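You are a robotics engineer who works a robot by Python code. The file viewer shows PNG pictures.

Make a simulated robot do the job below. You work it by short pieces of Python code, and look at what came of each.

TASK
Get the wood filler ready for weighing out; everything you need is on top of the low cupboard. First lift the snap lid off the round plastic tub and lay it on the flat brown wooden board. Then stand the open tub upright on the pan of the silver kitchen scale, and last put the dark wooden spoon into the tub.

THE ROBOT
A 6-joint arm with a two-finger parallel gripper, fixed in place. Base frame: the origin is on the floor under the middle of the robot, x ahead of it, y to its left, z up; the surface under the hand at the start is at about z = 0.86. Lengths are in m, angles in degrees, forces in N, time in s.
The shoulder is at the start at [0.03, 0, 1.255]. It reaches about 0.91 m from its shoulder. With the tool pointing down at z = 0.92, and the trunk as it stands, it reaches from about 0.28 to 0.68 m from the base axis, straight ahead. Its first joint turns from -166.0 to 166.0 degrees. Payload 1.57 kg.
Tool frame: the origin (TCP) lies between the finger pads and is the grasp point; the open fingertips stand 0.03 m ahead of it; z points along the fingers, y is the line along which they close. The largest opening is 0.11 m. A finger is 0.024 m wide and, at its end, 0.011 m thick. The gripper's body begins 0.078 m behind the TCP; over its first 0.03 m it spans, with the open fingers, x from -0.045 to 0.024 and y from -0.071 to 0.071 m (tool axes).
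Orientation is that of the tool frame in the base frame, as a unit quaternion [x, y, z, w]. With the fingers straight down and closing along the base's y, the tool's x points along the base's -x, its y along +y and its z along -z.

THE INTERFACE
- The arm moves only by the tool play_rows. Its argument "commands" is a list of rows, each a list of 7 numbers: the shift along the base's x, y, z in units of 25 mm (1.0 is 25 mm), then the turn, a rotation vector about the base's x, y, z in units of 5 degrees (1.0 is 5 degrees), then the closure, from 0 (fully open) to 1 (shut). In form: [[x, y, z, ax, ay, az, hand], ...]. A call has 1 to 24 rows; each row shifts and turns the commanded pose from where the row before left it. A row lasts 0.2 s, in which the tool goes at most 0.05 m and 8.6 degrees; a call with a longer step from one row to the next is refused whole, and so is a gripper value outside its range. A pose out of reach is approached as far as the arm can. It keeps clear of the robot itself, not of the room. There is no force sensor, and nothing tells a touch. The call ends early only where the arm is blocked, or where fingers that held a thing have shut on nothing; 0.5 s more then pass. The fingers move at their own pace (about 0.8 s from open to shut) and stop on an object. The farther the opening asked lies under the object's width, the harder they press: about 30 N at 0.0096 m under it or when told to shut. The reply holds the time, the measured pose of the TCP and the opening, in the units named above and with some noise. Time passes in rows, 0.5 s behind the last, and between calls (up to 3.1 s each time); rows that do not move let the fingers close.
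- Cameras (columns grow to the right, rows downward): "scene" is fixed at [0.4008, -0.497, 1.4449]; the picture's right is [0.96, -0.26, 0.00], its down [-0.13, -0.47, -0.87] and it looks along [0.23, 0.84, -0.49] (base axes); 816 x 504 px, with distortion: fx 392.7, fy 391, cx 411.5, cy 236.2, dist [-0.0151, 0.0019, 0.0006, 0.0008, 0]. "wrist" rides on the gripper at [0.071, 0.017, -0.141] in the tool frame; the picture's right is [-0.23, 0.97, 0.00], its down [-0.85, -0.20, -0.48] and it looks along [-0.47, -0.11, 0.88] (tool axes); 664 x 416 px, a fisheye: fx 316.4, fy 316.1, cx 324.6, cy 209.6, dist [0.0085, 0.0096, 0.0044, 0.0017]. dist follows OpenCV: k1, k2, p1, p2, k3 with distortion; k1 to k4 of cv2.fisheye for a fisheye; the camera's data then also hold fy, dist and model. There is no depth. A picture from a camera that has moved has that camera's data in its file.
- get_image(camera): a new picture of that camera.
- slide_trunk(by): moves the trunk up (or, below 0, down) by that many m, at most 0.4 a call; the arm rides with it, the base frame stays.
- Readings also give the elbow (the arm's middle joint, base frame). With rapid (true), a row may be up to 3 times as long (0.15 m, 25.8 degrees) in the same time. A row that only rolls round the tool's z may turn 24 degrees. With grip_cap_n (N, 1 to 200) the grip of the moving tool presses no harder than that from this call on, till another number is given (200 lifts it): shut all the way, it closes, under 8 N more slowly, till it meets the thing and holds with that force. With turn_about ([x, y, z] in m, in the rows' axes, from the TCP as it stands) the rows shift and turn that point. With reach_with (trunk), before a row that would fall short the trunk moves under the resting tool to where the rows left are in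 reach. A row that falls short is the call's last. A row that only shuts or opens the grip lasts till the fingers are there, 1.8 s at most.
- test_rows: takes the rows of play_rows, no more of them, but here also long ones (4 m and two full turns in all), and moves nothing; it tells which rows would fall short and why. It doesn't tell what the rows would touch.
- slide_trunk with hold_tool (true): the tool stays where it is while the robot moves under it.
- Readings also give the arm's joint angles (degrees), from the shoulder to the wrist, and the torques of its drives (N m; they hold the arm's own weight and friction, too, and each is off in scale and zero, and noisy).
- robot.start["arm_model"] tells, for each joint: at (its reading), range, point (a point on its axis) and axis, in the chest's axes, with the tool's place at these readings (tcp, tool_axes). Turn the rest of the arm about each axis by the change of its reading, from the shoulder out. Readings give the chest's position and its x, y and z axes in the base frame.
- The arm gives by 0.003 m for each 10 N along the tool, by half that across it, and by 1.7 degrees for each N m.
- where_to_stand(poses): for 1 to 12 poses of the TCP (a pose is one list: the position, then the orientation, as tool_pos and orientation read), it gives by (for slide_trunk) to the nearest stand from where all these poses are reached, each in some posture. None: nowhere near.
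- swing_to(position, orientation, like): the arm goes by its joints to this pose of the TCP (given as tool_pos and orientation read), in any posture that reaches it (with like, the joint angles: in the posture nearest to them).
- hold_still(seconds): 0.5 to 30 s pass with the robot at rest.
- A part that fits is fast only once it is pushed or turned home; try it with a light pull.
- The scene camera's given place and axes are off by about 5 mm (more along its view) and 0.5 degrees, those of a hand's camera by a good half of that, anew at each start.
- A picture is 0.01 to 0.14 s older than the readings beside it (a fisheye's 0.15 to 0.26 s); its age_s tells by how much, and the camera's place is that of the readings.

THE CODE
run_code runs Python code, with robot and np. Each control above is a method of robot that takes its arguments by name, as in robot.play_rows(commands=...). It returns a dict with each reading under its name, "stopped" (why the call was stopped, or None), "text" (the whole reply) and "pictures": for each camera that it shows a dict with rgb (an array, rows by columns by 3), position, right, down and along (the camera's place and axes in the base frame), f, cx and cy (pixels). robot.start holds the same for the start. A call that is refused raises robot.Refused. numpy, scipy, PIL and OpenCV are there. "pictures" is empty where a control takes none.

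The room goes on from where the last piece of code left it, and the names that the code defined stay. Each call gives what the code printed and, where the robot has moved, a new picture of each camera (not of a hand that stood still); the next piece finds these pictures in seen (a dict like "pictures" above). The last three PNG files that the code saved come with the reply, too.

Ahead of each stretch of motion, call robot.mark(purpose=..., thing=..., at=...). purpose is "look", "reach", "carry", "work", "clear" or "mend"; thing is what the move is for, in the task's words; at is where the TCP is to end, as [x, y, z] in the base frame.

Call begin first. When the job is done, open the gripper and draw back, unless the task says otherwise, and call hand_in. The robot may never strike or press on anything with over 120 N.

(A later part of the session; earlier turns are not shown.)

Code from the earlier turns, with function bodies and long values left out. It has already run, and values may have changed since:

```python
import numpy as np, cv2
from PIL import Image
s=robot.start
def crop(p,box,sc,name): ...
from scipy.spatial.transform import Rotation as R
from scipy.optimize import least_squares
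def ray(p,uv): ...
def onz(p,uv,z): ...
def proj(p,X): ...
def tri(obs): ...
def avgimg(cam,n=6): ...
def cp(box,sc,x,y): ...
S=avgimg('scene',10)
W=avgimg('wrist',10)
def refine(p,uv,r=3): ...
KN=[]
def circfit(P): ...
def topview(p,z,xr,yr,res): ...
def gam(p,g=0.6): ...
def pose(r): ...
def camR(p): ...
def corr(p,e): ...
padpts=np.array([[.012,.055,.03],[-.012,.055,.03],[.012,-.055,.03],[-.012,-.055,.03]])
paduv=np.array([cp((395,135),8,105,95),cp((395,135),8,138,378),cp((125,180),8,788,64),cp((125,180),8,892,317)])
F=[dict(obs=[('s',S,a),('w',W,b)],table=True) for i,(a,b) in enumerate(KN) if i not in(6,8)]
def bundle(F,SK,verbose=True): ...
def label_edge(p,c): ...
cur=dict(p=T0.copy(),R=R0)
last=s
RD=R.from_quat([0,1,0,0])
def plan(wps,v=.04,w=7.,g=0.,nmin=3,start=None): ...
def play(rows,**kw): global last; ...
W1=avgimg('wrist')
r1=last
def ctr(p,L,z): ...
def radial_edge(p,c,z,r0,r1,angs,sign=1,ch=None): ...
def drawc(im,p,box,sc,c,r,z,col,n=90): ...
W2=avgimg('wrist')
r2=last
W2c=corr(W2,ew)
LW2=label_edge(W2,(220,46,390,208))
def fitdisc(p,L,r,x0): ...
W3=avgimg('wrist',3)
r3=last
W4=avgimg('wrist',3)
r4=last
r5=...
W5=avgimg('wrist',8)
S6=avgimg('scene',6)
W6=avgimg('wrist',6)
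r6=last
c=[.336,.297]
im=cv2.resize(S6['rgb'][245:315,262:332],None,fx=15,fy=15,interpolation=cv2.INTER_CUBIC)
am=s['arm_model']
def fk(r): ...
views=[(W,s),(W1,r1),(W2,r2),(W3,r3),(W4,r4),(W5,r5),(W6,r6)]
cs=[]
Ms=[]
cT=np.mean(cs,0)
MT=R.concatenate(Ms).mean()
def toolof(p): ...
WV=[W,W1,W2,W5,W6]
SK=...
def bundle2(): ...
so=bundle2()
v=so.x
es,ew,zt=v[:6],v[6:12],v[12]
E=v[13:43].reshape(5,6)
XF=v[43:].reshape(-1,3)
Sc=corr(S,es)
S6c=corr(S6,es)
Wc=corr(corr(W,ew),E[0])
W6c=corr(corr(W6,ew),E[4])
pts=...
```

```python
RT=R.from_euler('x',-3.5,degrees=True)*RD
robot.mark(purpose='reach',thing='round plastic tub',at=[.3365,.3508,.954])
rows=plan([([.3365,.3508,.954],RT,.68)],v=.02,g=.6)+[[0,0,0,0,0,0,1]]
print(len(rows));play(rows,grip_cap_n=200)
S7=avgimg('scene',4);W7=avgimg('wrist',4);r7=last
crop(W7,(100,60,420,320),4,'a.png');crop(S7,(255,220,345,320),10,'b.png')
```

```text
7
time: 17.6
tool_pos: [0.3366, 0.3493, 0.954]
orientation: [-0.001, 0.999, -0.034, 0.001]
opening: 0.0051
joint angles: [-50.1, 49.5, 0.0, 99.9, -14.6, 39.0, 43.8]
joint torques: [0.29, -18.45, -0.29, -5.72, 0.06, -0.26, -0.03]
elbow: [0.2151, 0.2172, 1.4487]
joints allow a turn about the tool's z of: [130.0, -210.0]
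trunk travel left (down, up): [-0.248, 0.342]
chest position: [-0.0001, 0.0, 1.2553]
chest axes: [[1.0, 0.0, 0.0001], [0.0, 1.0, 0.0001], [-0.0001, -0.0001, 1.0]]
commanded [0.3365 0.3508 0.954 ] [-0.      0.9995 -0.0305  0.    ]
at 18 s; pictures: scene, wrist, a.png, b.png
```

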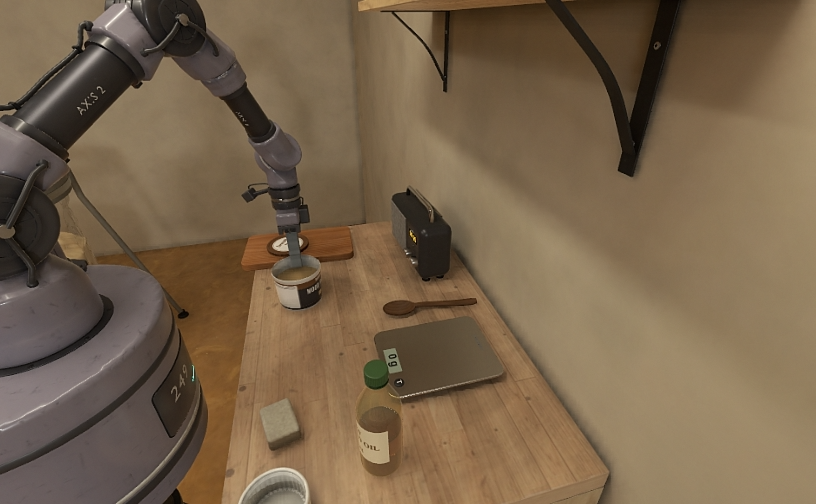

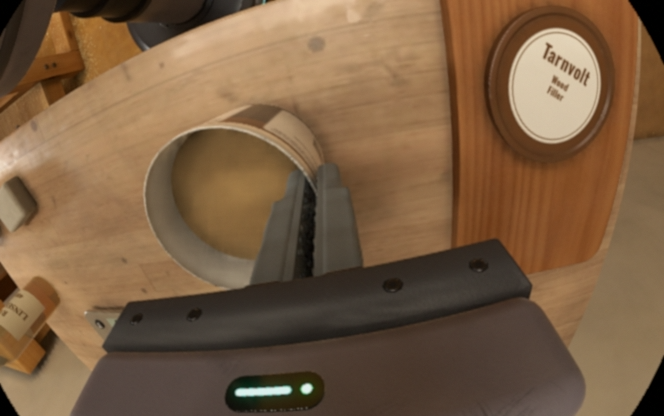

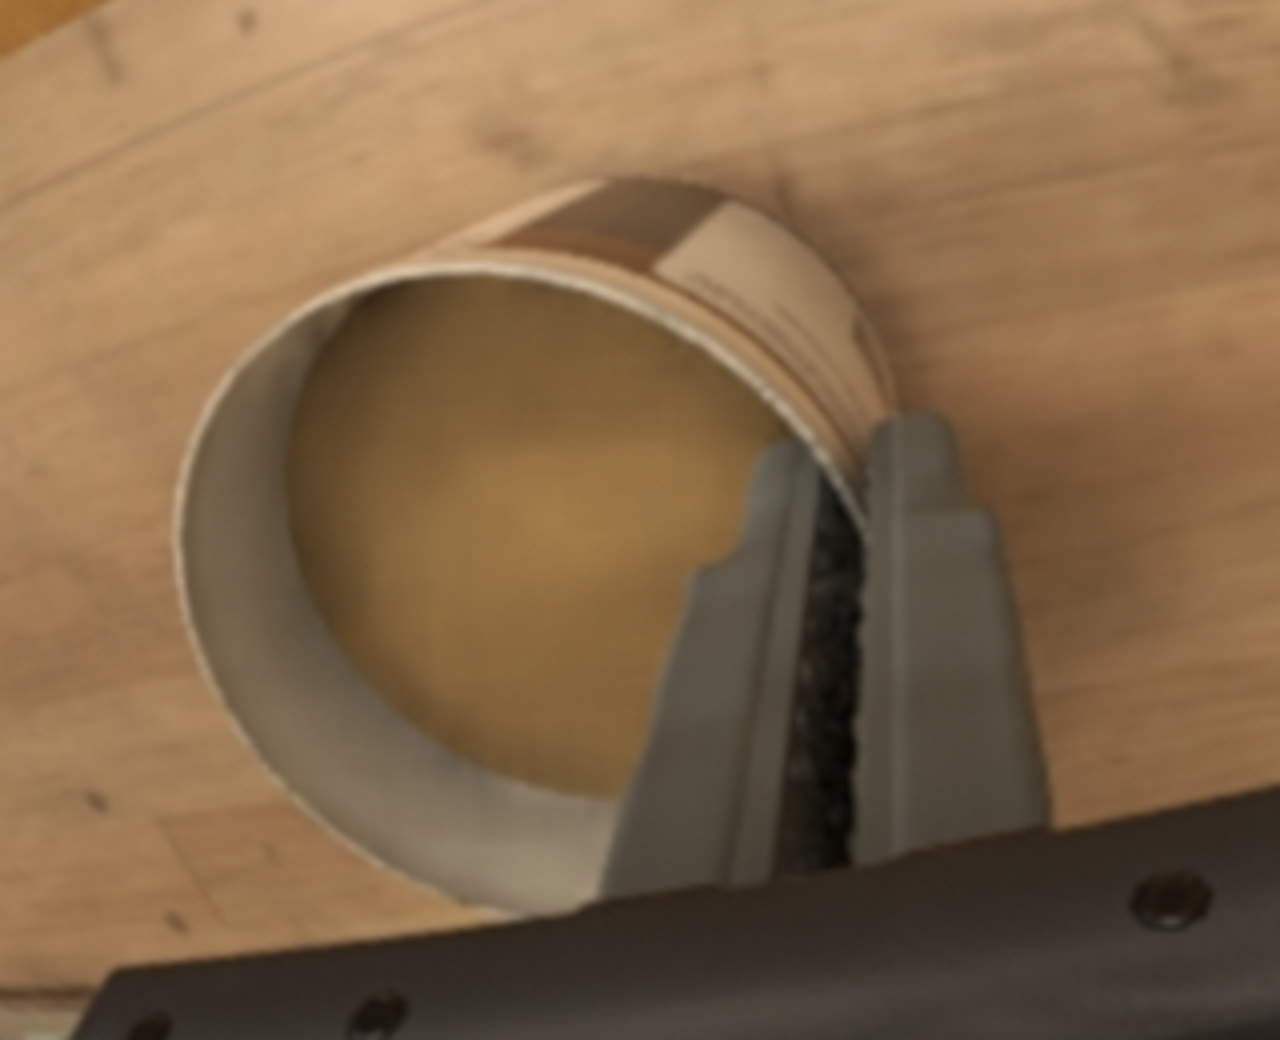

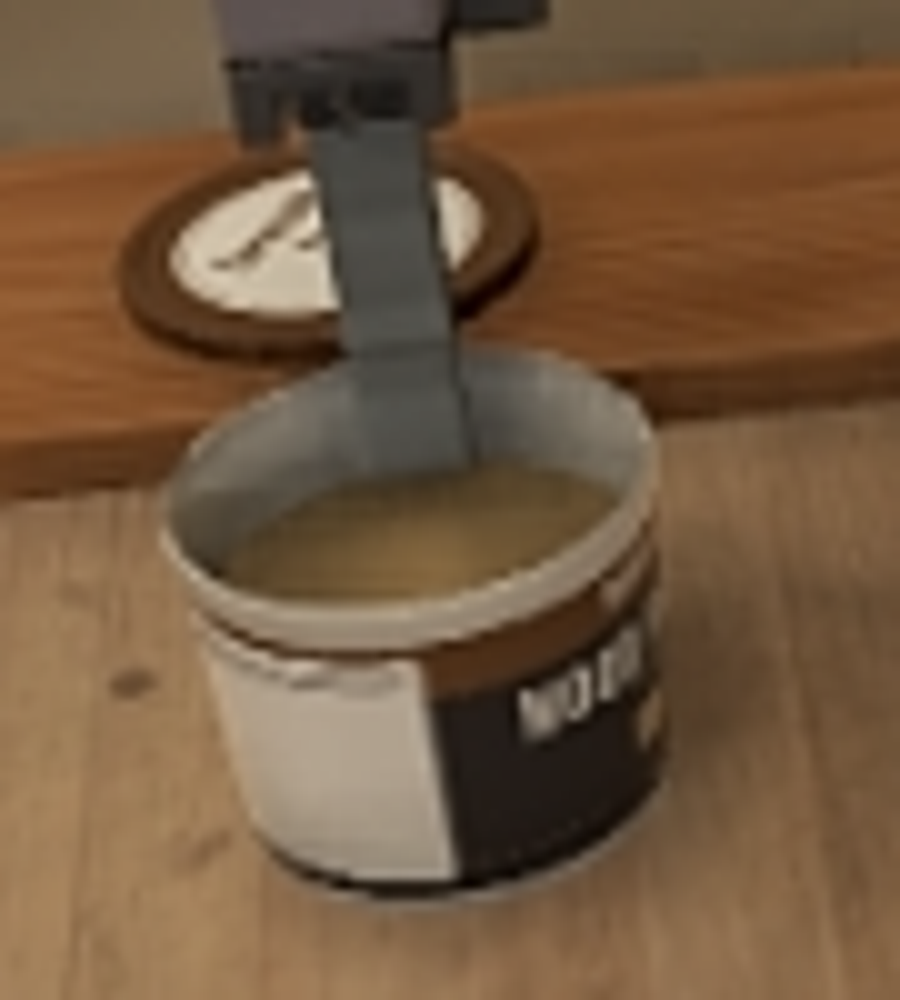

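```python
robot.mark(purpose='carry',thing='round plastic tub',at=[.597,.082,.973])
rows=plan([([.337,.3505,.975],None),([.345,.343,.997],None)],v=.016,g=1)
print(len(rows));play(rows)
S8=avgimg('scene',4);W8=avgimg('wrist',4);r8=last
crop(W8,(100,60,420,320),4,'a.png');crop(S8,(255,220,345,320),10,'b.png')
```

```text
5
time: 20.0
tool_pos: [0.3448, 0.3418, 0.9957]
orientation: [-0.002, 1.0, -0.029, 0.002]
opening: 0.0051
joint angles: [-48.6, 43.8, 0.0, 101.3, -15.2, 43.5, 40.2]
joint torques: [-0.08, -22.3, -0.13, -6.86, -0.34, 0.46, 0.05]
elbow: [0.2048, 0.1992, 1.4769]
joints allow a turn about the tool's z of: [130.0, -210.0]
trunk travel left (down, up): [-0.248, 0.342]
chest position: [0.0006, 0.0004, 1.2553]
chest axes: [[1.0, 0.0, -0.0004], [0.0, 1.0, -0.0002], [0.0004, 0.0002, 1.0]]
commanded [0.345 0.343 0.997] [-0.      0.9995 -0.0305  0.    ]
at 20 s; pictures: scene, wrist, a.png, b.png
```

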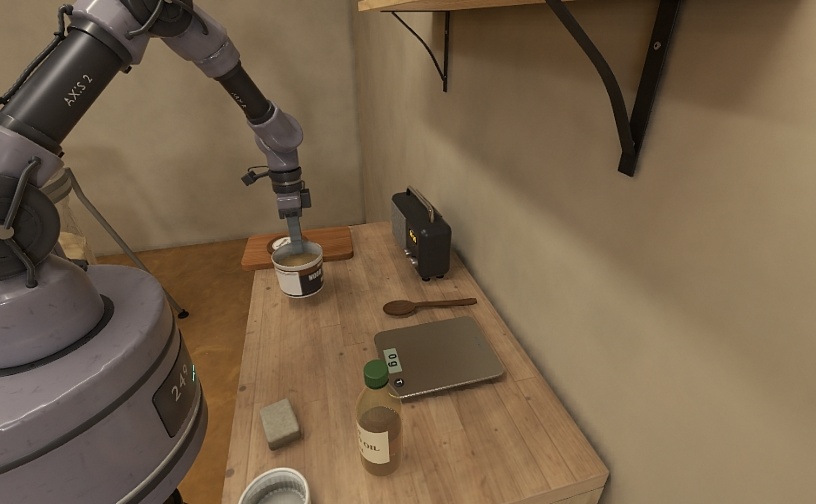

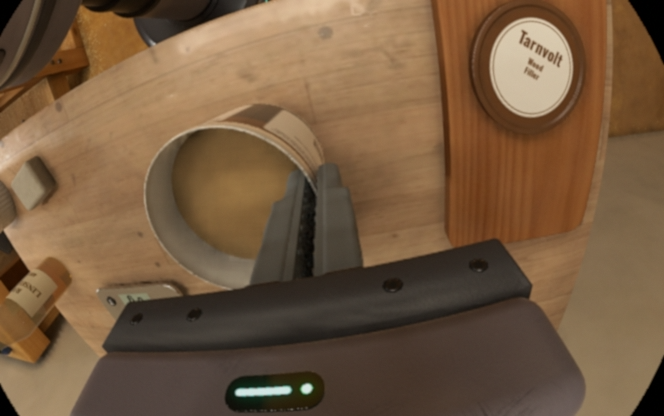

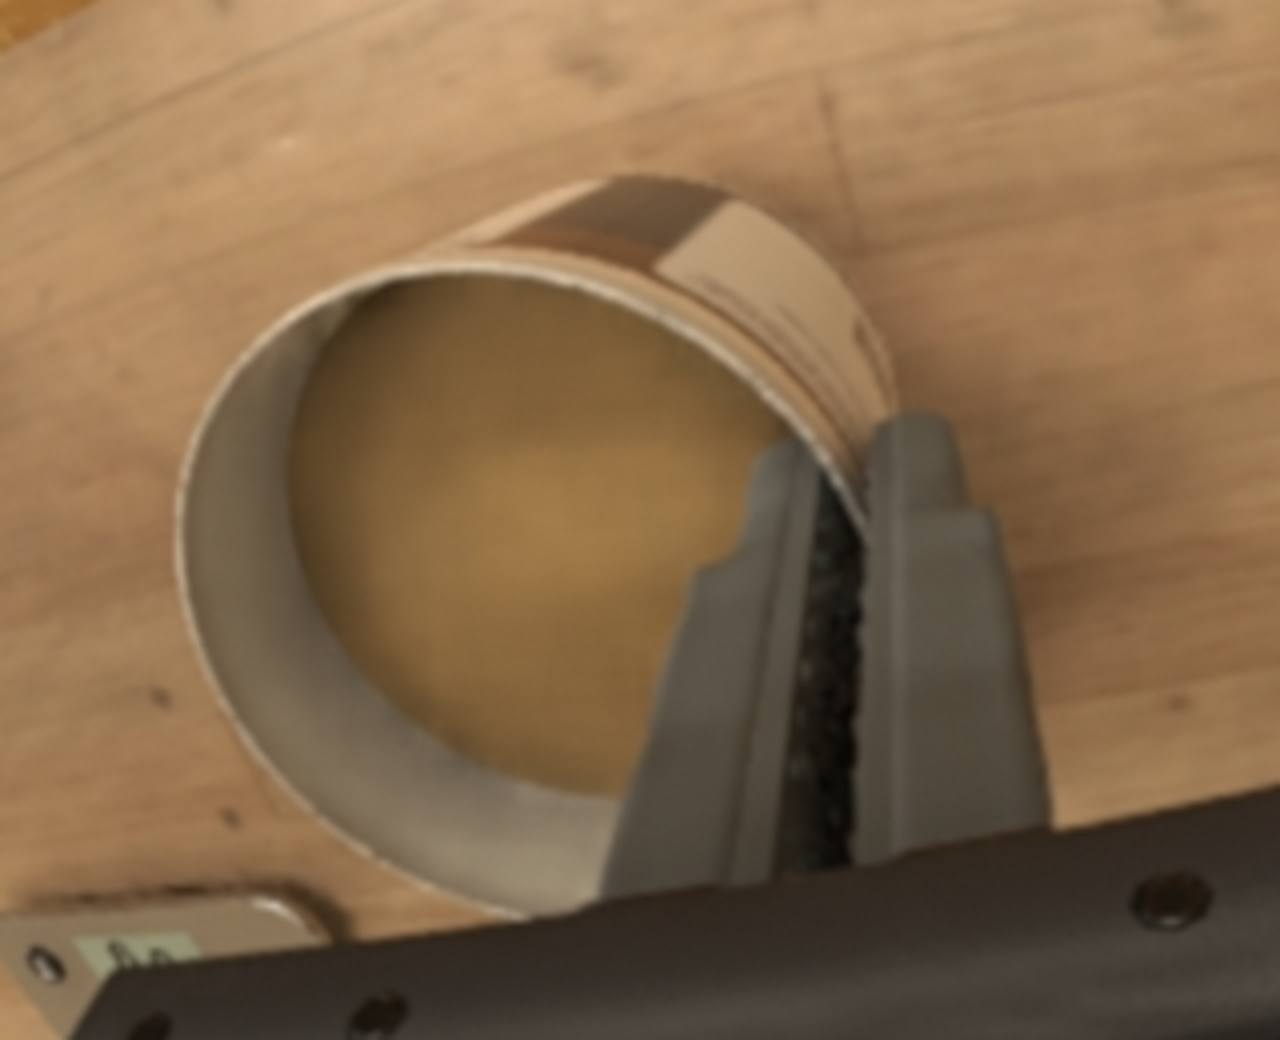

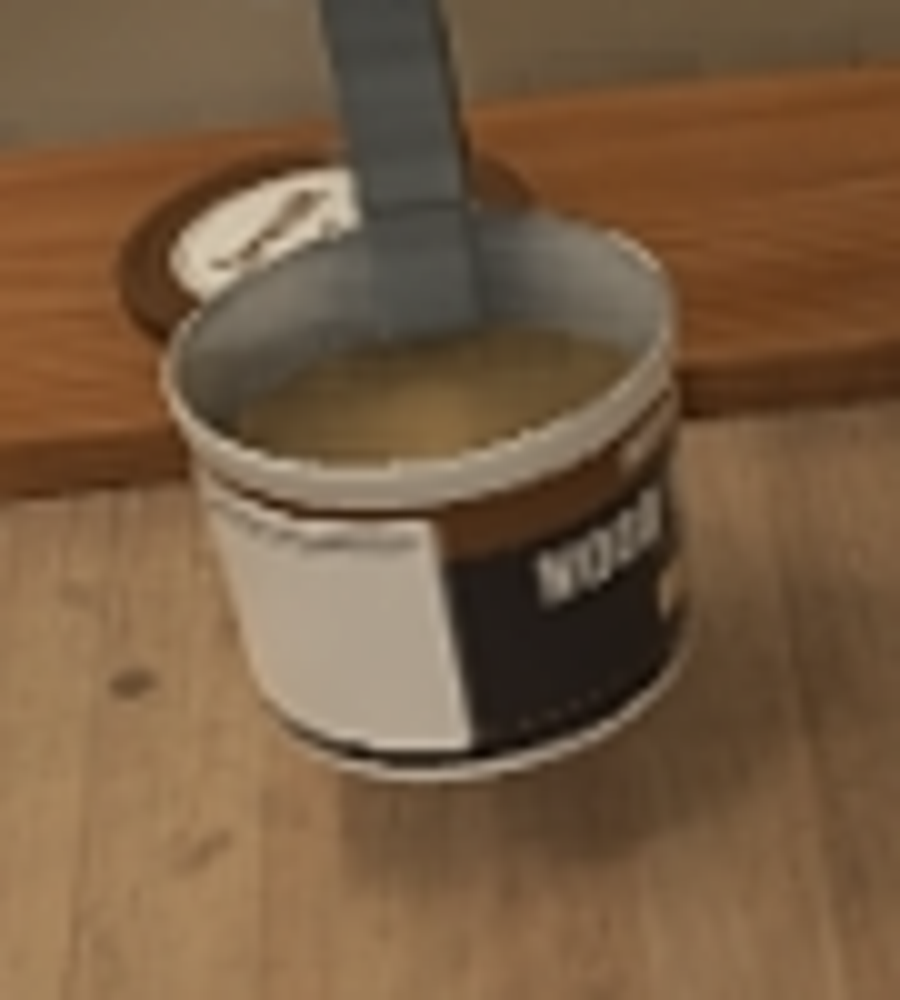

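```python
robot.mark(purpose='carry',thing='round plastic tub',at=[.599,.081,.9735])
RT2=R.from_euler('x',-4.0,degrees=True)*RD
rows=plan([([.41,.275,1.018],RT2),([.55,.128,1.016],None),([.594,.086,.998],None),([.599,.081,.982],None)],v=.036,g=1)+[[0,0,-d/25,0,0,0,1] for d in (4,3,1.5)]
t=robot.test_rows(commands=rows)['text'];print(len(rows),t)
if 'every row' in t:
    play(rows)
    S9=avgimg('scene',4);W9=avgimg('wrist',4);r9=last
    crop(W9,(0,0,664,416),2,'a.png');crop(S9,(360,260,520,410),7,'b.png')
```

```text
16 every row is in reach
time: 23.7
tool_pos: [0.6001, 0.0794, 0.9727]
orientation: [-0.001, 0.999, -0.036, 0.001]
opening: 0.0051
joint angles: [-9.7, 59.8, 0.0, 71.1, -20.9, 58.2, -2.4]
joint torques: [-0.2, -27.58, 0.11, -8.45, -0.57, -0.11, 0.1]
elbow: [0.3394, 0.0529, 1.3944]
joints allow a turn about the tool's z of: [170.0, -170.0]
trunk travel left (down, up): [-0.248, 0.342]
chest position: [0.0007, 0.0008, 1.254]
chest axes: [[1.0, 0.0, -0.0006], [0.0, 1.0, 0.0], [0.0006, 0.0, 1.0]]
commanded [0.599  0.081  0.9735] [ 0.      0.9994 -0.0349 -0.    ]
at 24 s; pictures: scene, wrist, a.png, b.png
```

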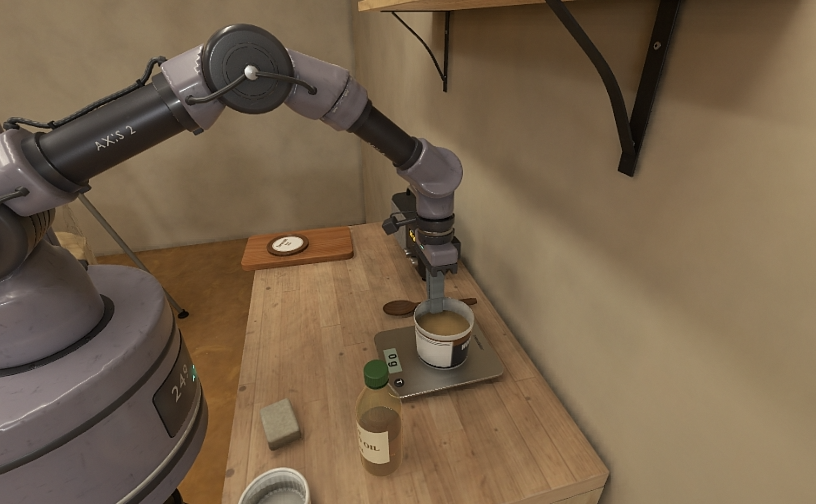

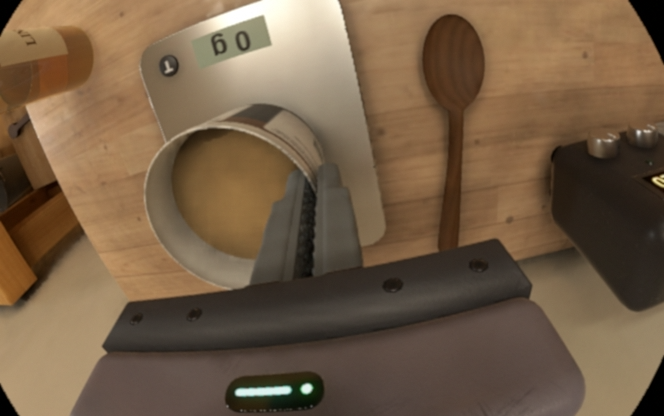

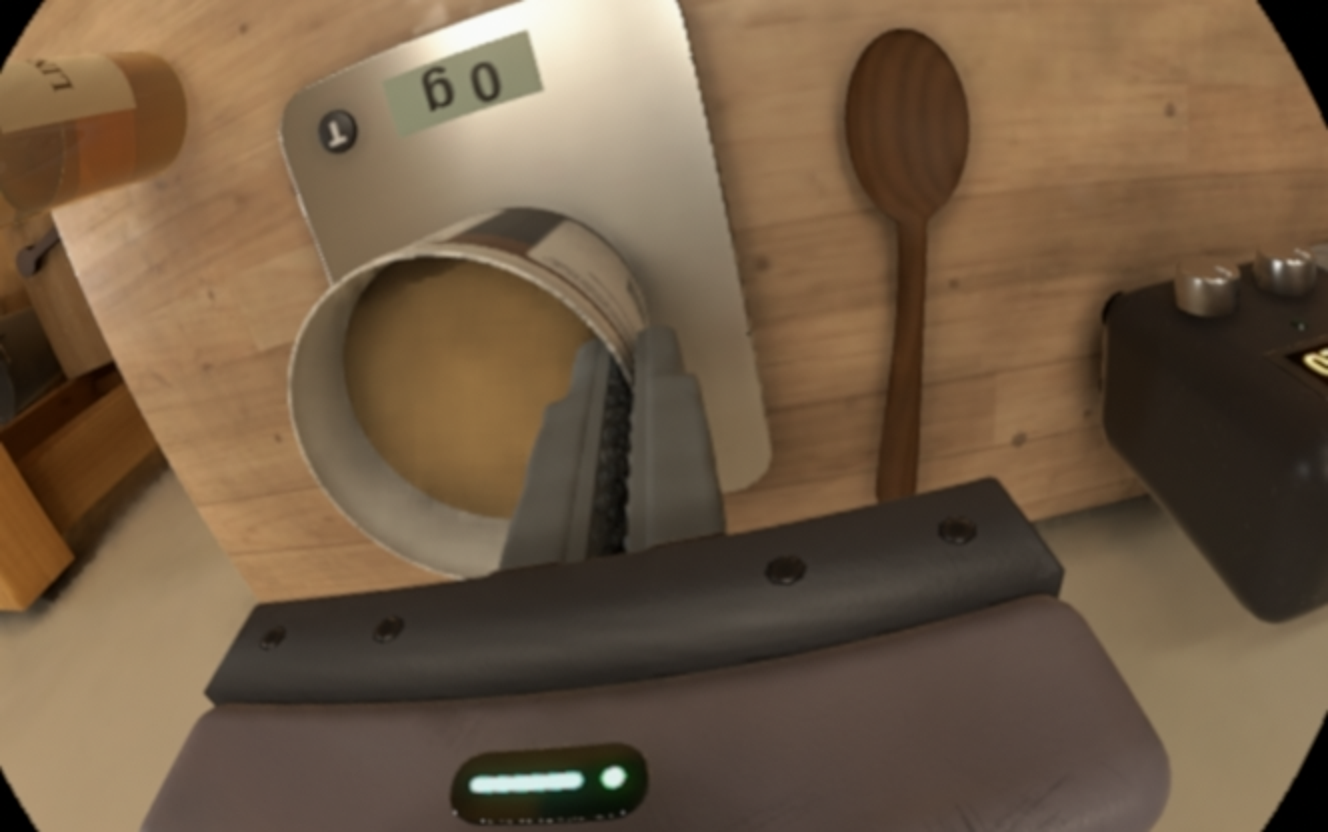

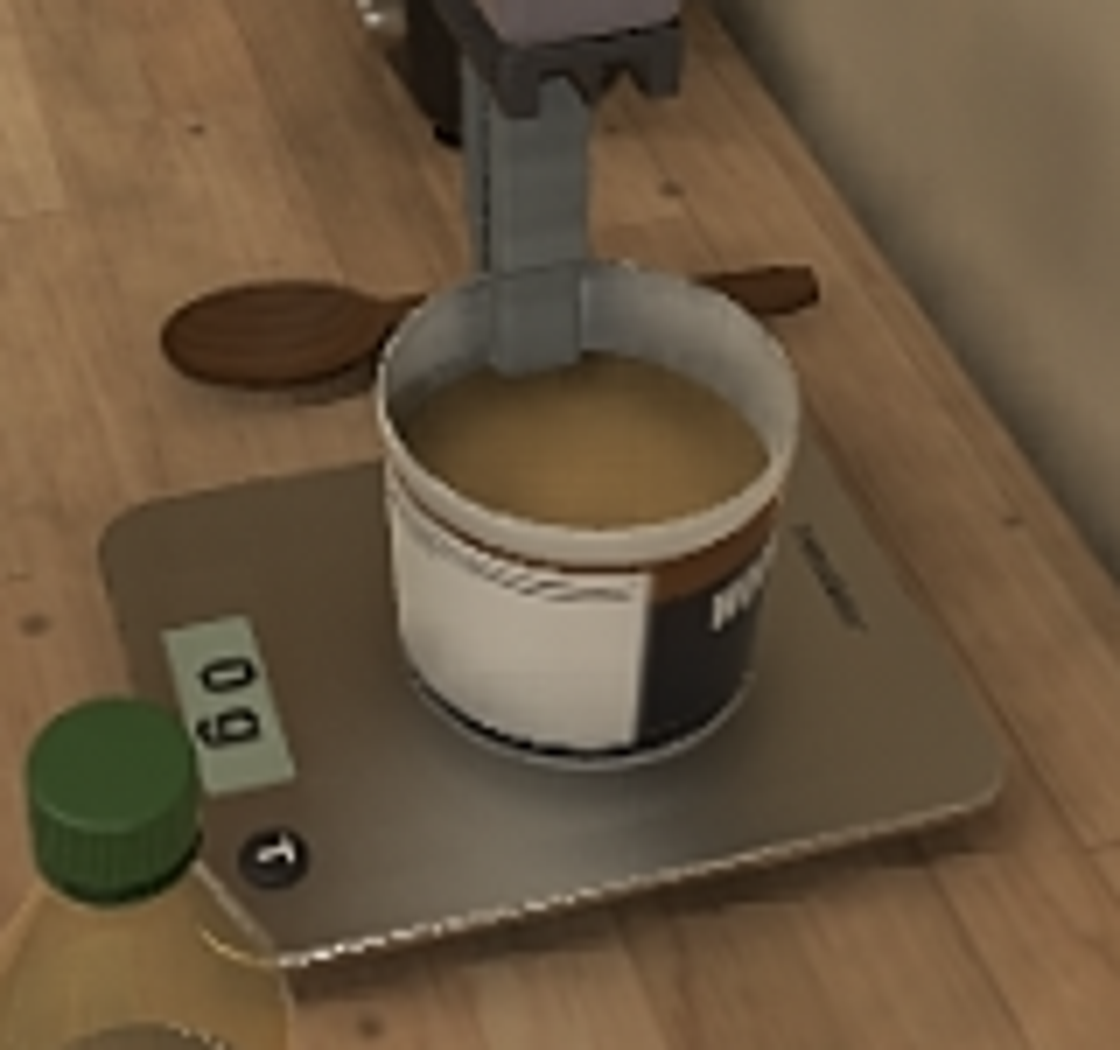

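```python
S9=avgimg('scene',6);W9=avgimg('wrist',6)
W9c=corr(W9,ew)
print(proj(W9c,XF[[3,4,7]])*2)
print('knot3',tri([(Sc,KN[3][0]),(Wc,KN[3][1]),(W9c,refine(W9,(584.5,54.5),4))]))
print('knot4',tri([(Sc,KN[4][0]),(Wc,KN[4][1]),(W9c,refine(W9,(509,219.5),4))]))
print('T',tri([(Sc,cp((360,260),7,274,858)),(Wc,cp((150,160),5,157,218)),(W9c,cp((0,0),2,338,131))]))
for a,b in [((162,632),(526,30)),((247,616),(543,89)),((295,776),(402,139))]:
    print('disp',tri([(Sc,cp((360,260),7,*a)),(W9c,cp((0,0),2,*b))]))
crop(W9,(0,0,664,416),2,'a.png')
a=topview(W9c,.868,(.49,.76),(.11,.28),.0003);b=topview(Sc,.868,(.49,.76),(.11,.28),.0003);c=topview(Wc,.868,(.49,.76),(.11,.28),.0003)
Image.fromarray(np.hstack([a,b,c])).save('b.png')
```

```text
[[1167.0389  110.1591]
 [1016.1748  441.4512]
 [ 335.2294  130.6212]]
knot3 (array([0.5553, 0.3222, 0.8596]), [0.0004, 0.0005, 0.0005])
knot4 (array([0.7111, 0.2417, 0.8589]), [0.0006, 0.0005, 0.0009])
T (array([ 0.5026, -0.0248,  0.8778]), [0.0001, 0.0007, 0.0007])
disp (array([0.4909, 0.0601, 0.8773]), [0.0002, 0.0002])
disp (array([0.5146, 0.0602, 0.8771]), [0.0005, 0.0005])
disp (array([0.5149, 0.0013, 0.8761]), [0.0004, 0.0004])
at 24 s; pictures: a.png, b.png
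```

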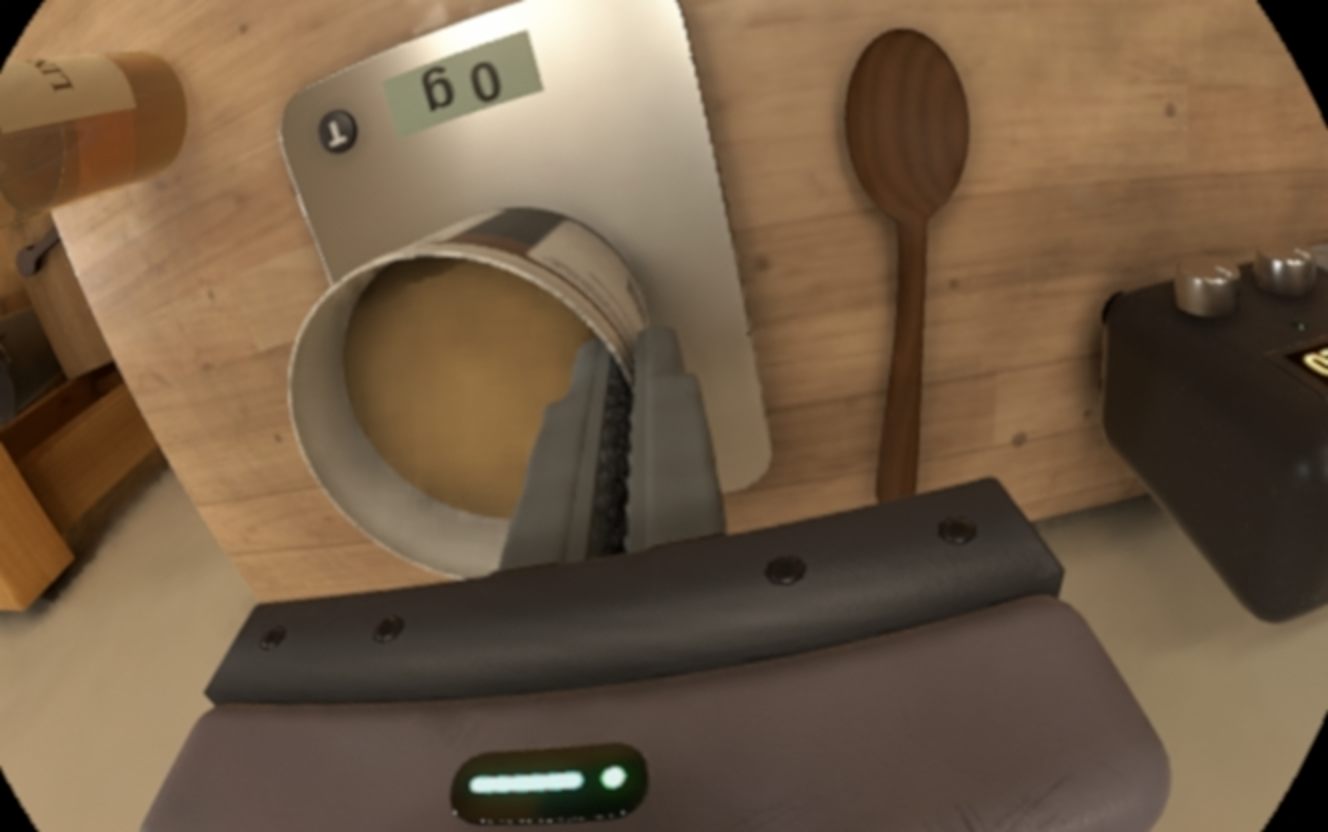

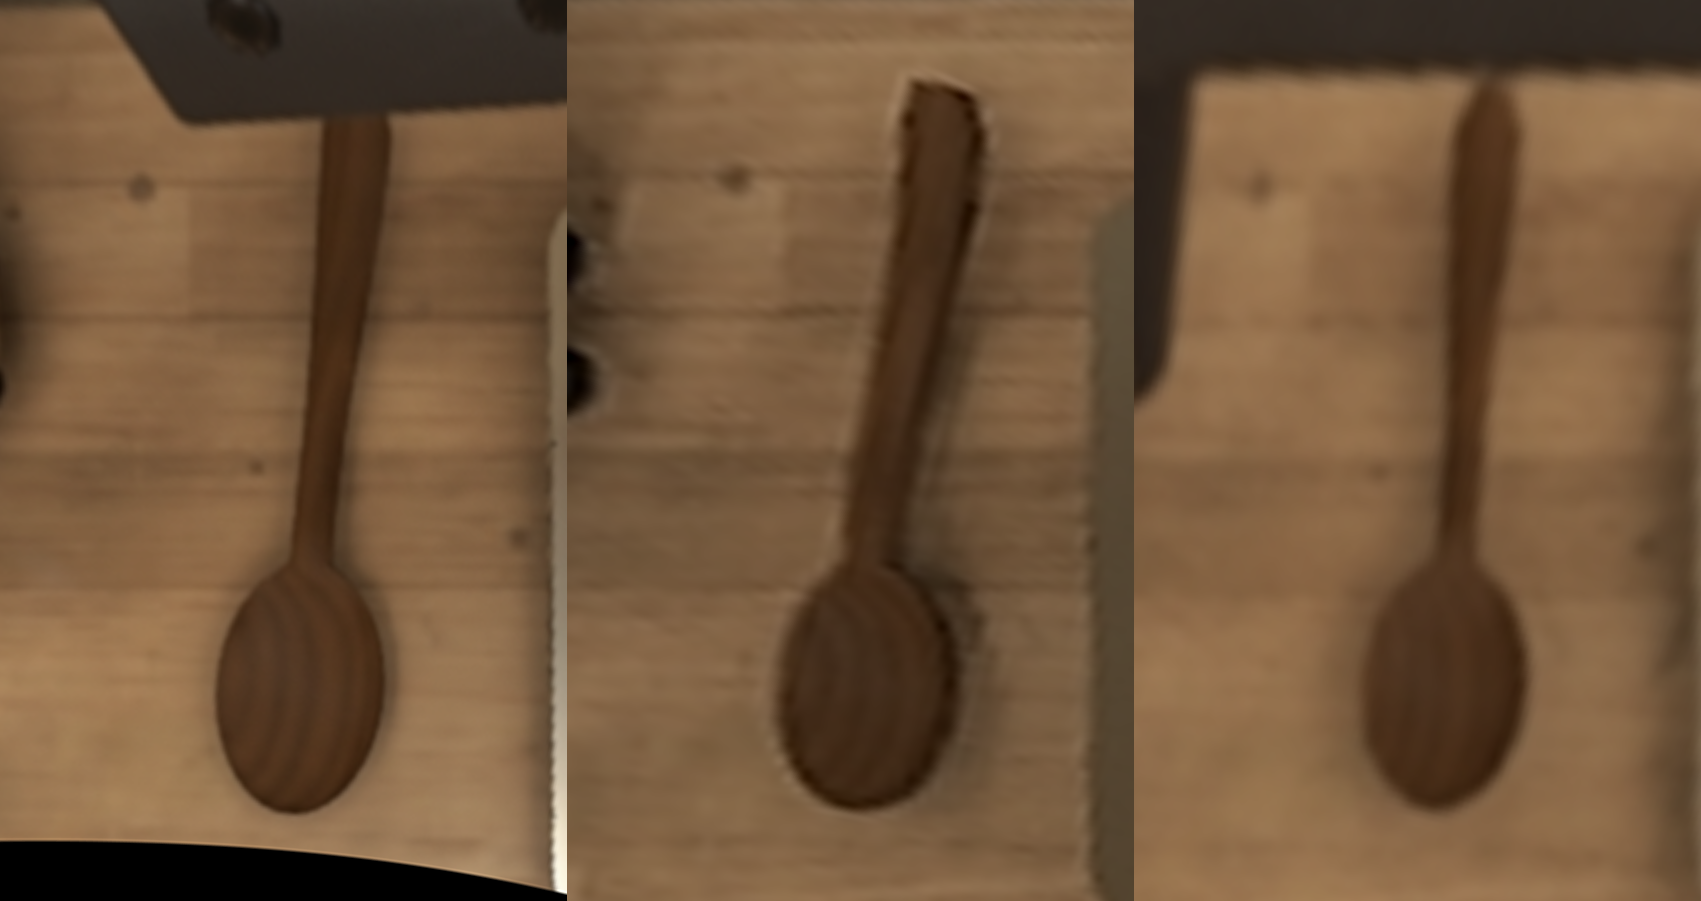

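```python
def ori(az,tilt): return R.from_euler('z',az,degrees=True)*R.from_euler('y',-tilt,degrees=True)*RD
def ik(p,q,j0,chest=(0,0,1.2553)):
    idx=[0,1,3,4,5,6]
    def f(x):
        j=np.zeros(7);j[idx]=x
        t,m=fk({'joint angles':j,'chest axes':np.eye(3),'chest position':chest})
        return np.r_[(t-p)*1000,(m*q.inv()).as_rotvec(degrees=True)*3]
    so=least_squares(f,np.array(j0)[idx]);j=np.zeros(7);j[idx]=so.x;return j,np.abs(so.fun).max()
def simrows(rows,start,j0):
    p,q=start['p'].copy(),start['R'];j=j0
    for r in rows:
        p=p+np.array(r[:3])*.025;q=R.from_rotvec(np.array(r[3:6])*5,degrees=True)*q
        j,e=ik(p,q,j);print(p,j.round(0),round(e,1))
    return j
for tl in(0,5,10,14):
    q=ori(-5.7,tl);p=np.array([.678,.1763,.863])-q.apply([0,0,.03])
    print(tl,p,ik(p,q,last['joint angles']),robot.where_to_stand(poses=[[*map(float,p),*map(float,q.as_quat())]])['text'])
print('radio',tri([(Sc,cp((225,200),5,1005,398)),(W9c,cp((0,0),2,1112,308))]),tri([(Sc,cp((225,200),5,1125,140)),(W9c,cp((0,0),2,1268,618))]))
G_tilt=10
qg=ori(-5.7,G_tilt);pg=np.array([.678,.1763,.863])-qg.apply([0,0,.03])
tipT=qg.inv().apply(np.array([.5165,.1925,.870])-pg);print(tipT)
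jg,_=ik(pg,qg,last['joint angles'])
TUB=np.array([.600,.028])
for az in(-30,-50):
    u=np.array([np.cos(np.radians(az)),np.sin(np.radians(az))])
    def at(sd,z,ang):
        q=ori(az,G_tilt+ang);return (np.r_[TUB+sd*u,z]-q.apply(tipT),q)
    st=dict(p=pg,R=qg)
    rows=plan([(pg+[-.005,0,.07],qg),([.655,.11,1.09],ori(az/2,35)),at(-.015,.99,52),at(-.025,.94,55),at(-.043,.883,45)],g=1,start=st)
    print(az);simrows(rows,st,jg)
```

```text
0 [0.678  0.1763 0.893 ] (array([-15.2234,  94.2014,   0.    ,  12.6469, -23.9923,  83.3367,
        -3.0692]), np.float64(8.263496698231453)) by: None
5 [0.6754 0.1766 0.8929] (array([-15.973 ,  88.7233,   0.    ,  24.5095, -22.4468,  73.1583,
         2.2131]), np.float64(1.9317880628477724e-10)) by: None
10 [0.6728 0.1768 0.8925] (array([-16.7693,  80.0694,   0.    ,  43.8713, -19.7285,  54.7446,
        11.2122]), np.float64(1.887379141862766e-12)) by: -0.1
14 [0.6708 0.177  0.8921] (array([-17.4382,  76.4062,   0.    ,  52.9149, -20.3655,  44.2858,
        18.0161]), np.float64(4.440892098500626e-13)) by: -0.1
radio (array([0.6483, 0.2928, 0.8575]), [0.001, 0.001]) (array([0.7064, 0.2882, 1.0027]), [0.0001, 0.0001])
[ 0.1586  0.0001 -0.0051]
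-30
[0.672  0.1768 0.9046] [-17.  78.   0.  46. -20.  55.  11.] 0.0
[0.67   0.1768 0.9338] [-17.  74.   0.  49. -20.  56.  11.] 0.0
[0.6671 0.1764 0.971 ] [-17.  68.   0.  55. -21.  54.  13.] 0.0
[0.6633 0.1674 1.0073] [-18.  59.   0.  67. -25.  45.  24.] 0.0
[0.6595 0.151  1.0412] [-18.  52.   0.  77. -31.  37.  35.] 0.0
[0.6562 0.1297 1.0715] [-17.  46.   0.  85. -42.  31.  50.] 0.0
[0.655  0.1084 1.091 ] [-17.  42.   0.  92. -59.  26.  70.] 0.0
[0.655  0.0819 1.1035] [-16.  40.   0.  97. -80.  27.  91.] 0.0
[0.6551 0.0495 1.1142] [-14.  39.   0. 101. -99.  30. 110.] 0.0
[0.6553 0.0193 1.1223] [ -13.   39.    0.  105. -115.   36.  123.] 0.0
[ 0.6553 -0.0005  1.1269] [ -13.   40.    0.  107. -125.   44.  132.] 0.0
[ 0.6492 -0.0005  1.1139] [ -14.   43.    0.  108. -133.   53.  138.] 0.0
[0.6404 0.0046 1.0778] [ -15.   48.    0.  109. -139.   58.  143.] 0.0
[0.6413 0.004  1.04  ] [ -14.   51.    0.  107. -136.   52.  144.] 0.0
[0.6438 0.0026 1.0175] [ -13.   53.    0.  104. -134.   48.  144.] 0.0
[0.6451 0.0019 1.01  ] [ -13.   54.    0.  104. -133.   47.  144.] 0.0
-50
[0.672  0.1768 0.9049] [-17.  78.   0.  46. -20.  55.  11.] 0.0
[0.6699 0.1768 0.935 ] [-17.  74.   0.  50. -20.  56.  11.] 0.0
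[0.667  0.1763 0.9725] [-17.  68.   0.  56. -21.  54.  14.] 0.0
[0.6642 0.1686 1.0064] [-18.  60.   0.  65. -26.  47.  26.] 0.0
[0.6614 0.1539 1.0387] [-19.  54.   0.  73. -34.  42.  39.] 0.0
[0.6586 0.1353 1.0662] [-19.  49.   0.  80. -43.  38.  53.] 0.0
[0.6558 0.1157 1.0859] [-19.  45.   0.  86. -55.  36.  69.] 0.0
[0.6533 0.0946 1.0977] [-19.  44.   0.  90. -68.  38.  84.] 0.0
[0.6512 0.0648 1.1079] [-18.  43.   0.  93. -79.  42.  95.] 0.0
[0.6492 0.032  1.1165] [-17.  42.   0.  95. -89.  46. 104.] 0.0
[0.6469 0.0027 1.1231] [-16.  43.   0.  97. -97.  51. 111.] 0.0
[ 0.6438 -0.0167  1.1269] [ -16.   44.    0.   97. -103.   58.  116.] 0.0
[ 0.6366 -0.0168  1.117 ] [ -18.   47.    0.   97. -108.   65.  121.] 0.0
[ 0.6299 -0.0078  1.08  ] [ -19.   52.    0.   97. -113.   68.  127.] 0.0
[ 0.6306 -0.0086  1.0409] [ -18.   55.    0.   95. -109.   62.  128.] 0.0
[ 0.6325 -0.0108  1.0177] [ -17.   57.    0.   94. -106.   58.  128.] 0.0
[ 0.6335 -0.012   1.01  ] [ -16.   58.    0.   93. -106.   57.  128.] 0.0
at 24 s; pictures: scene, wrist
```

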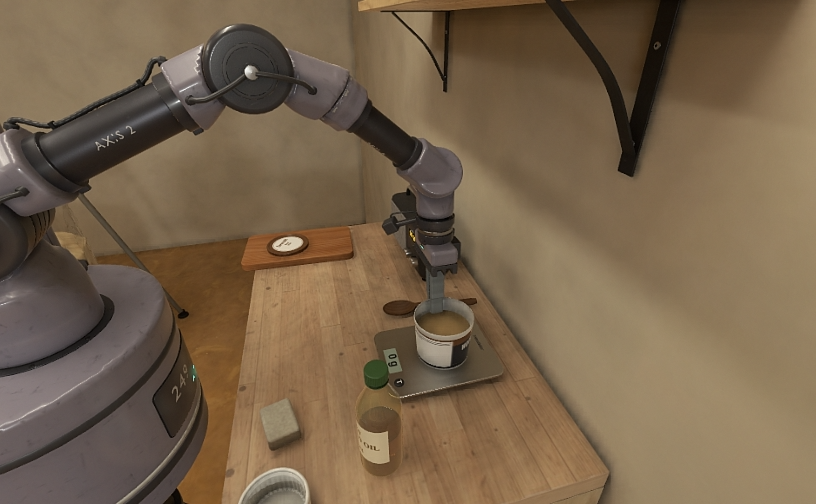

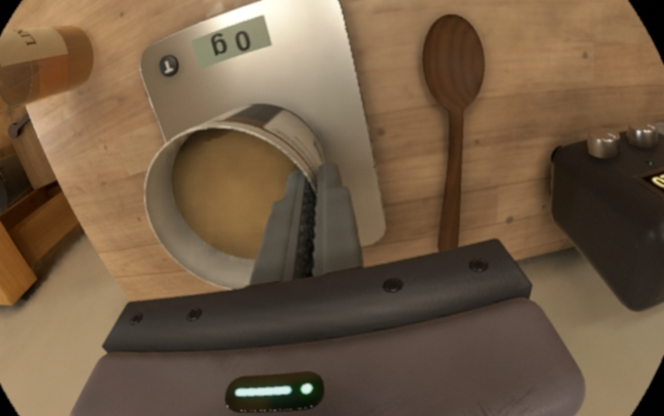

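```python
G_tilt=11
qg=ori(-5.7,G_tilt);tipg=np.array([.675,.1766,.863]);pg=tipg-qg.apply([0,0,.03])
pre=pg-qg.apply([0,0,.04])
r0=[[0,0,-.06,0,0,0,1],[0,0,-.04,0,0,0,1]]
st=dict(p=cur['p']+[0,0,-.0025],R=cur['R'])
ra=[[0,0,0,0,0,0,.72]]
rb=plan([([.600,.085,1.012],None,.72),([.622,.125,1.018],ori(-2,4),.66),([.654,.170,.985],ori(-5,9),.62),(pre,qg,.62)],v=.032,g=.72,start=st)
rc=plan([(pg,qg)],v=.015,g=.62,start=dict(p=pre,R=qg))
t=robot.test_rows(commands=r0+ra+rb+rc)['text'];print(t,len(rb));print(np.cumsum(np.array(rb)[:,:3],0)*.025+st['p'])
if 'every row' in t:
    play(r0)
    p=robot.get_image(camera='scene')['pictures']['scene'];crop(p,(360,260,520,410),4,'c.png')
    robot.mark(purpose='clear',thing='round plastic tub',at=[float(x) for x in cur['p']])
    play(ra)
    robot.mark(purpose='reach',thing='dark wooden spoon',at=[float(x) for x in pg])
    play(rb)
    S10=avgimg('scene',4);crop(S10,(360,230,520,410),6,'b.png')
```

```text
every row is in reach 9
[[0.599  0.0811 0.9807]
 [0.5995 0.0829 1.0042]
 [0.6095 0.1035 1.0166]
 [0.625  0.1297 1.0176]
 [0.6409 0.1529 1.0062]
 [0.654  0.17   0.9851]
 [0.6602 0.1764 0.956 ]
 [0.6616 0.1778 0.9378]
 [0.6617 0.1779 0.9317]]
time: 24.2
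tool_pos: [0.5997, 0.0794, 0.9713]
orientation: [-0.001, 0.999, -0.036, 0.001]
opening: 0.0051
joint angles: [-9.7, 59.9, 0.0, 71.4, -20.8, 57.8, -2.2]
joint torques: [0.1, -25.33, -0.18, -7.66, -0.47, 0.0, 0.13]
elbow: [0.3394, 0.0529, 1.3944]
joints allow a turn about the tool's z of: [170.0, -170.0]
trunk travel left (down, up): [-0.248, 0.342]
chest position: [0.0006, 0.0008, 1.2541]
chest axes: [[1.0, 0.0, -0.0005], [0.0, 1.0, 0.0], [0.0005, 0.0, 1.0]]
commanded [0.599 0.081 0.971] [ 0.      0.9994 -0.0349 -0.    ]
time: 25.6
tool_pos: [0.6004, 0.0795, 0.97]
orientation: [-0.001, 0.999, -0.036, 0.001]
opening: 0.0314
joint angles: [-9.7, 60.1, 0.0, 71.2, -20.8, 57.8, -2.1]
joint torques: [0.24, -21.4, -0.23, -6.31, 0.0, 0.04, 0.12]
elbow: [0.3399, 0.0523, 1.3919]
joints allow a turn about the tool's z of: [170.0, -170.0]
trunk travel left (down, up): [-0.248, 0.342]
chest position: [0.0003, -0.0007, 1.2543]
chest axes: [[1.0, 0.0, 0.0], [0.0, 1.0, 0.0], [0.0, 0.0, 1.0]]
commanded [0.599 0.081 0.971] [ 0.      0.9994 -0.0349 -0.    ]
time: 27.9
tool_pos: [0.6603, 0.1769, 0.9303]
orientation: [0.051, 0.994, -0.005, 0.093]
opening: 0.0421
joint angles: [-17.3, 71.8, 0.0, 54.4, -19.7, 51.5, 13.6]
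joint torques: [0.12, -23.7, -0.22, -6.17, 0.05, -0.26, 0.17]
elbow: [0.3537, 0.1012, 1.325]
joints allow a turn about the tool's z of: [160.0, -180.0]
trunk travel left (down, up): [-0.248, 0.342]
chest position: [0.0001, -0.0007, 1.2544]
chest axes: [[1.0, 0.0, 0.0001], [0.0, 1.0, 0.0], [-0.0001, 0.0, 1.0]]
commanded [0.6617 0.1779 0.9317] [ 0.0495  0.9942 -0.0048  0.0957]
at 28 s; pictures: scene, wrist, c.png, b.png
```

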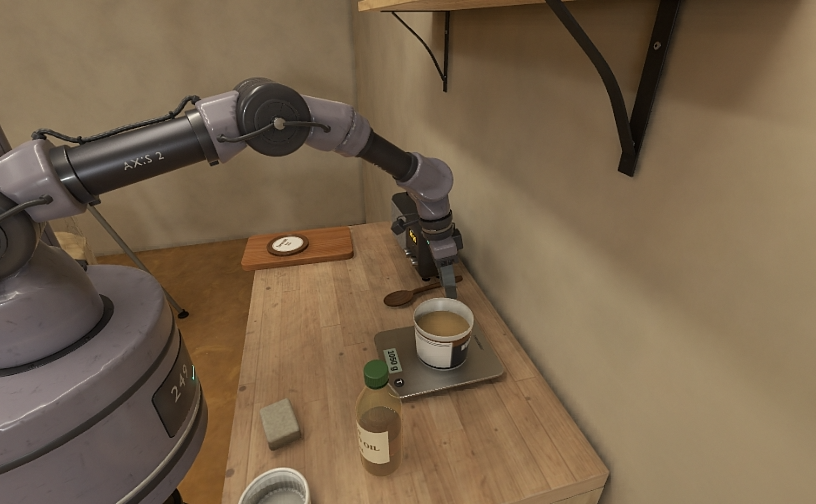

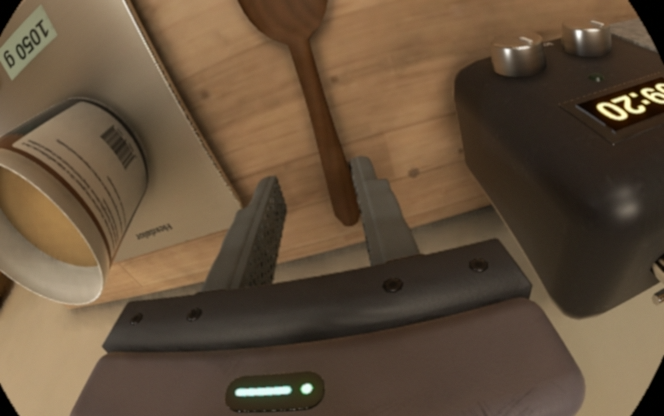

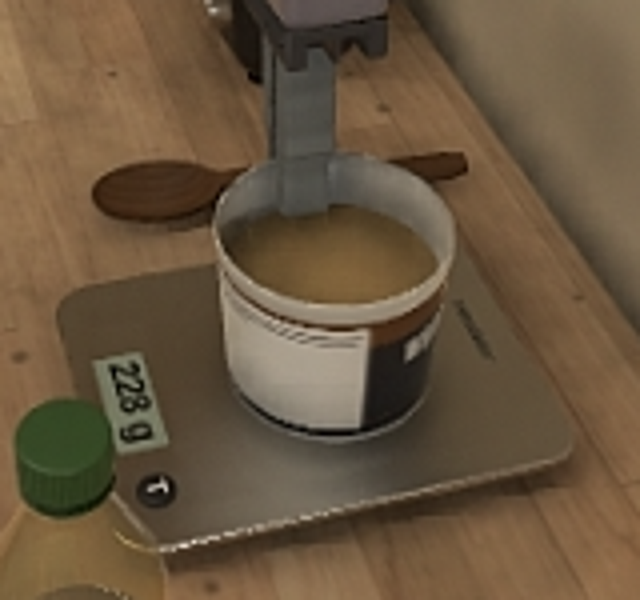

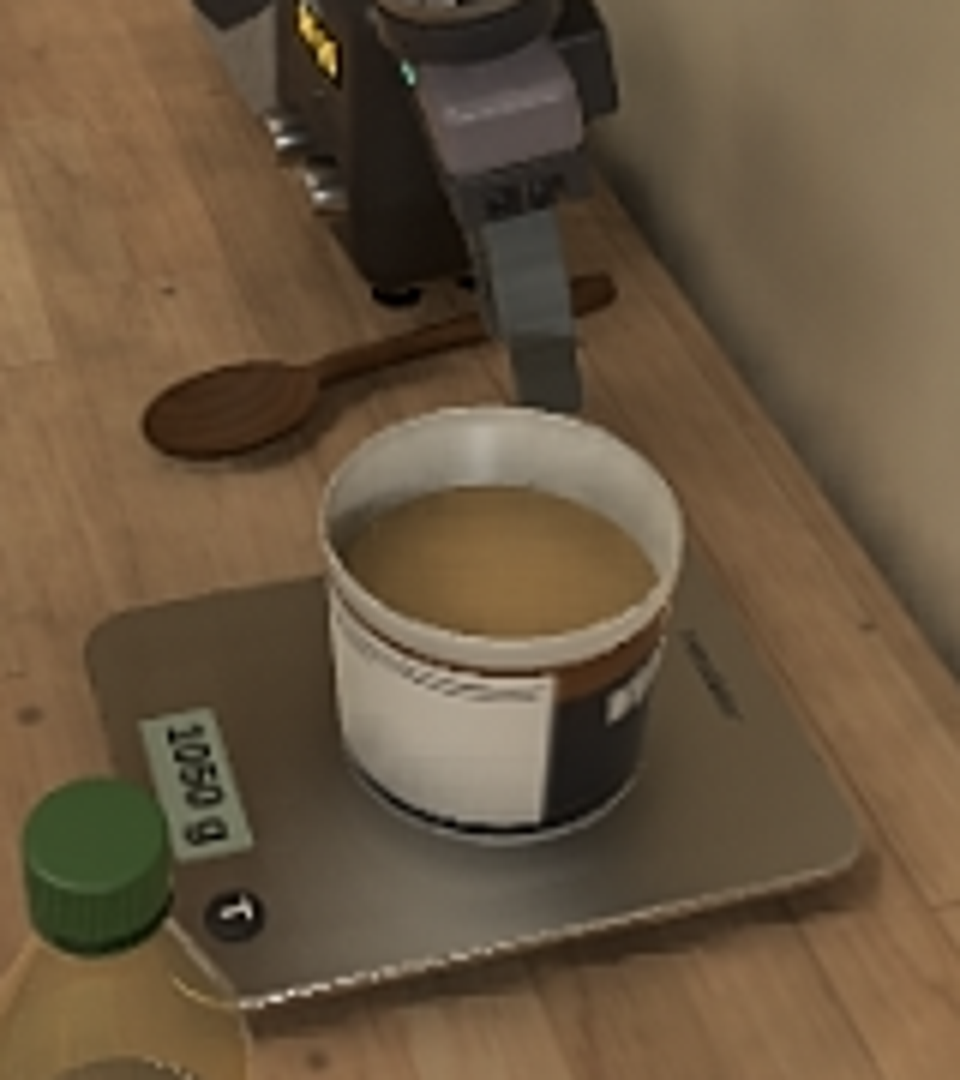

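```python
S10=avgimg('scene',6);W10=avgimg('wrist',6);r10=last
W10c=corr(W10,ew);S10c=corr(S10,es)
print(toolof(W10)[0],fk(r10)[0])
a=topview(W10c,.868,(.49,.76),(.15,.32),.0003);b=topview(S10c,.868,(.49,.76),(.15,.32),.0003)
Image.fromarray(np.hstack([a,b])).save('a.png')
crop(gam(W10,.7),(0,0,664,416),2,'b.png')
crop(gam(S,.7),(380,175,470,295),9,'c.png')
```

```text
[0.6606 0.1781 0.9323] [0.6616 0.177  0.9304]
at 28 s; pictures: a.png, b.png, c.png
```

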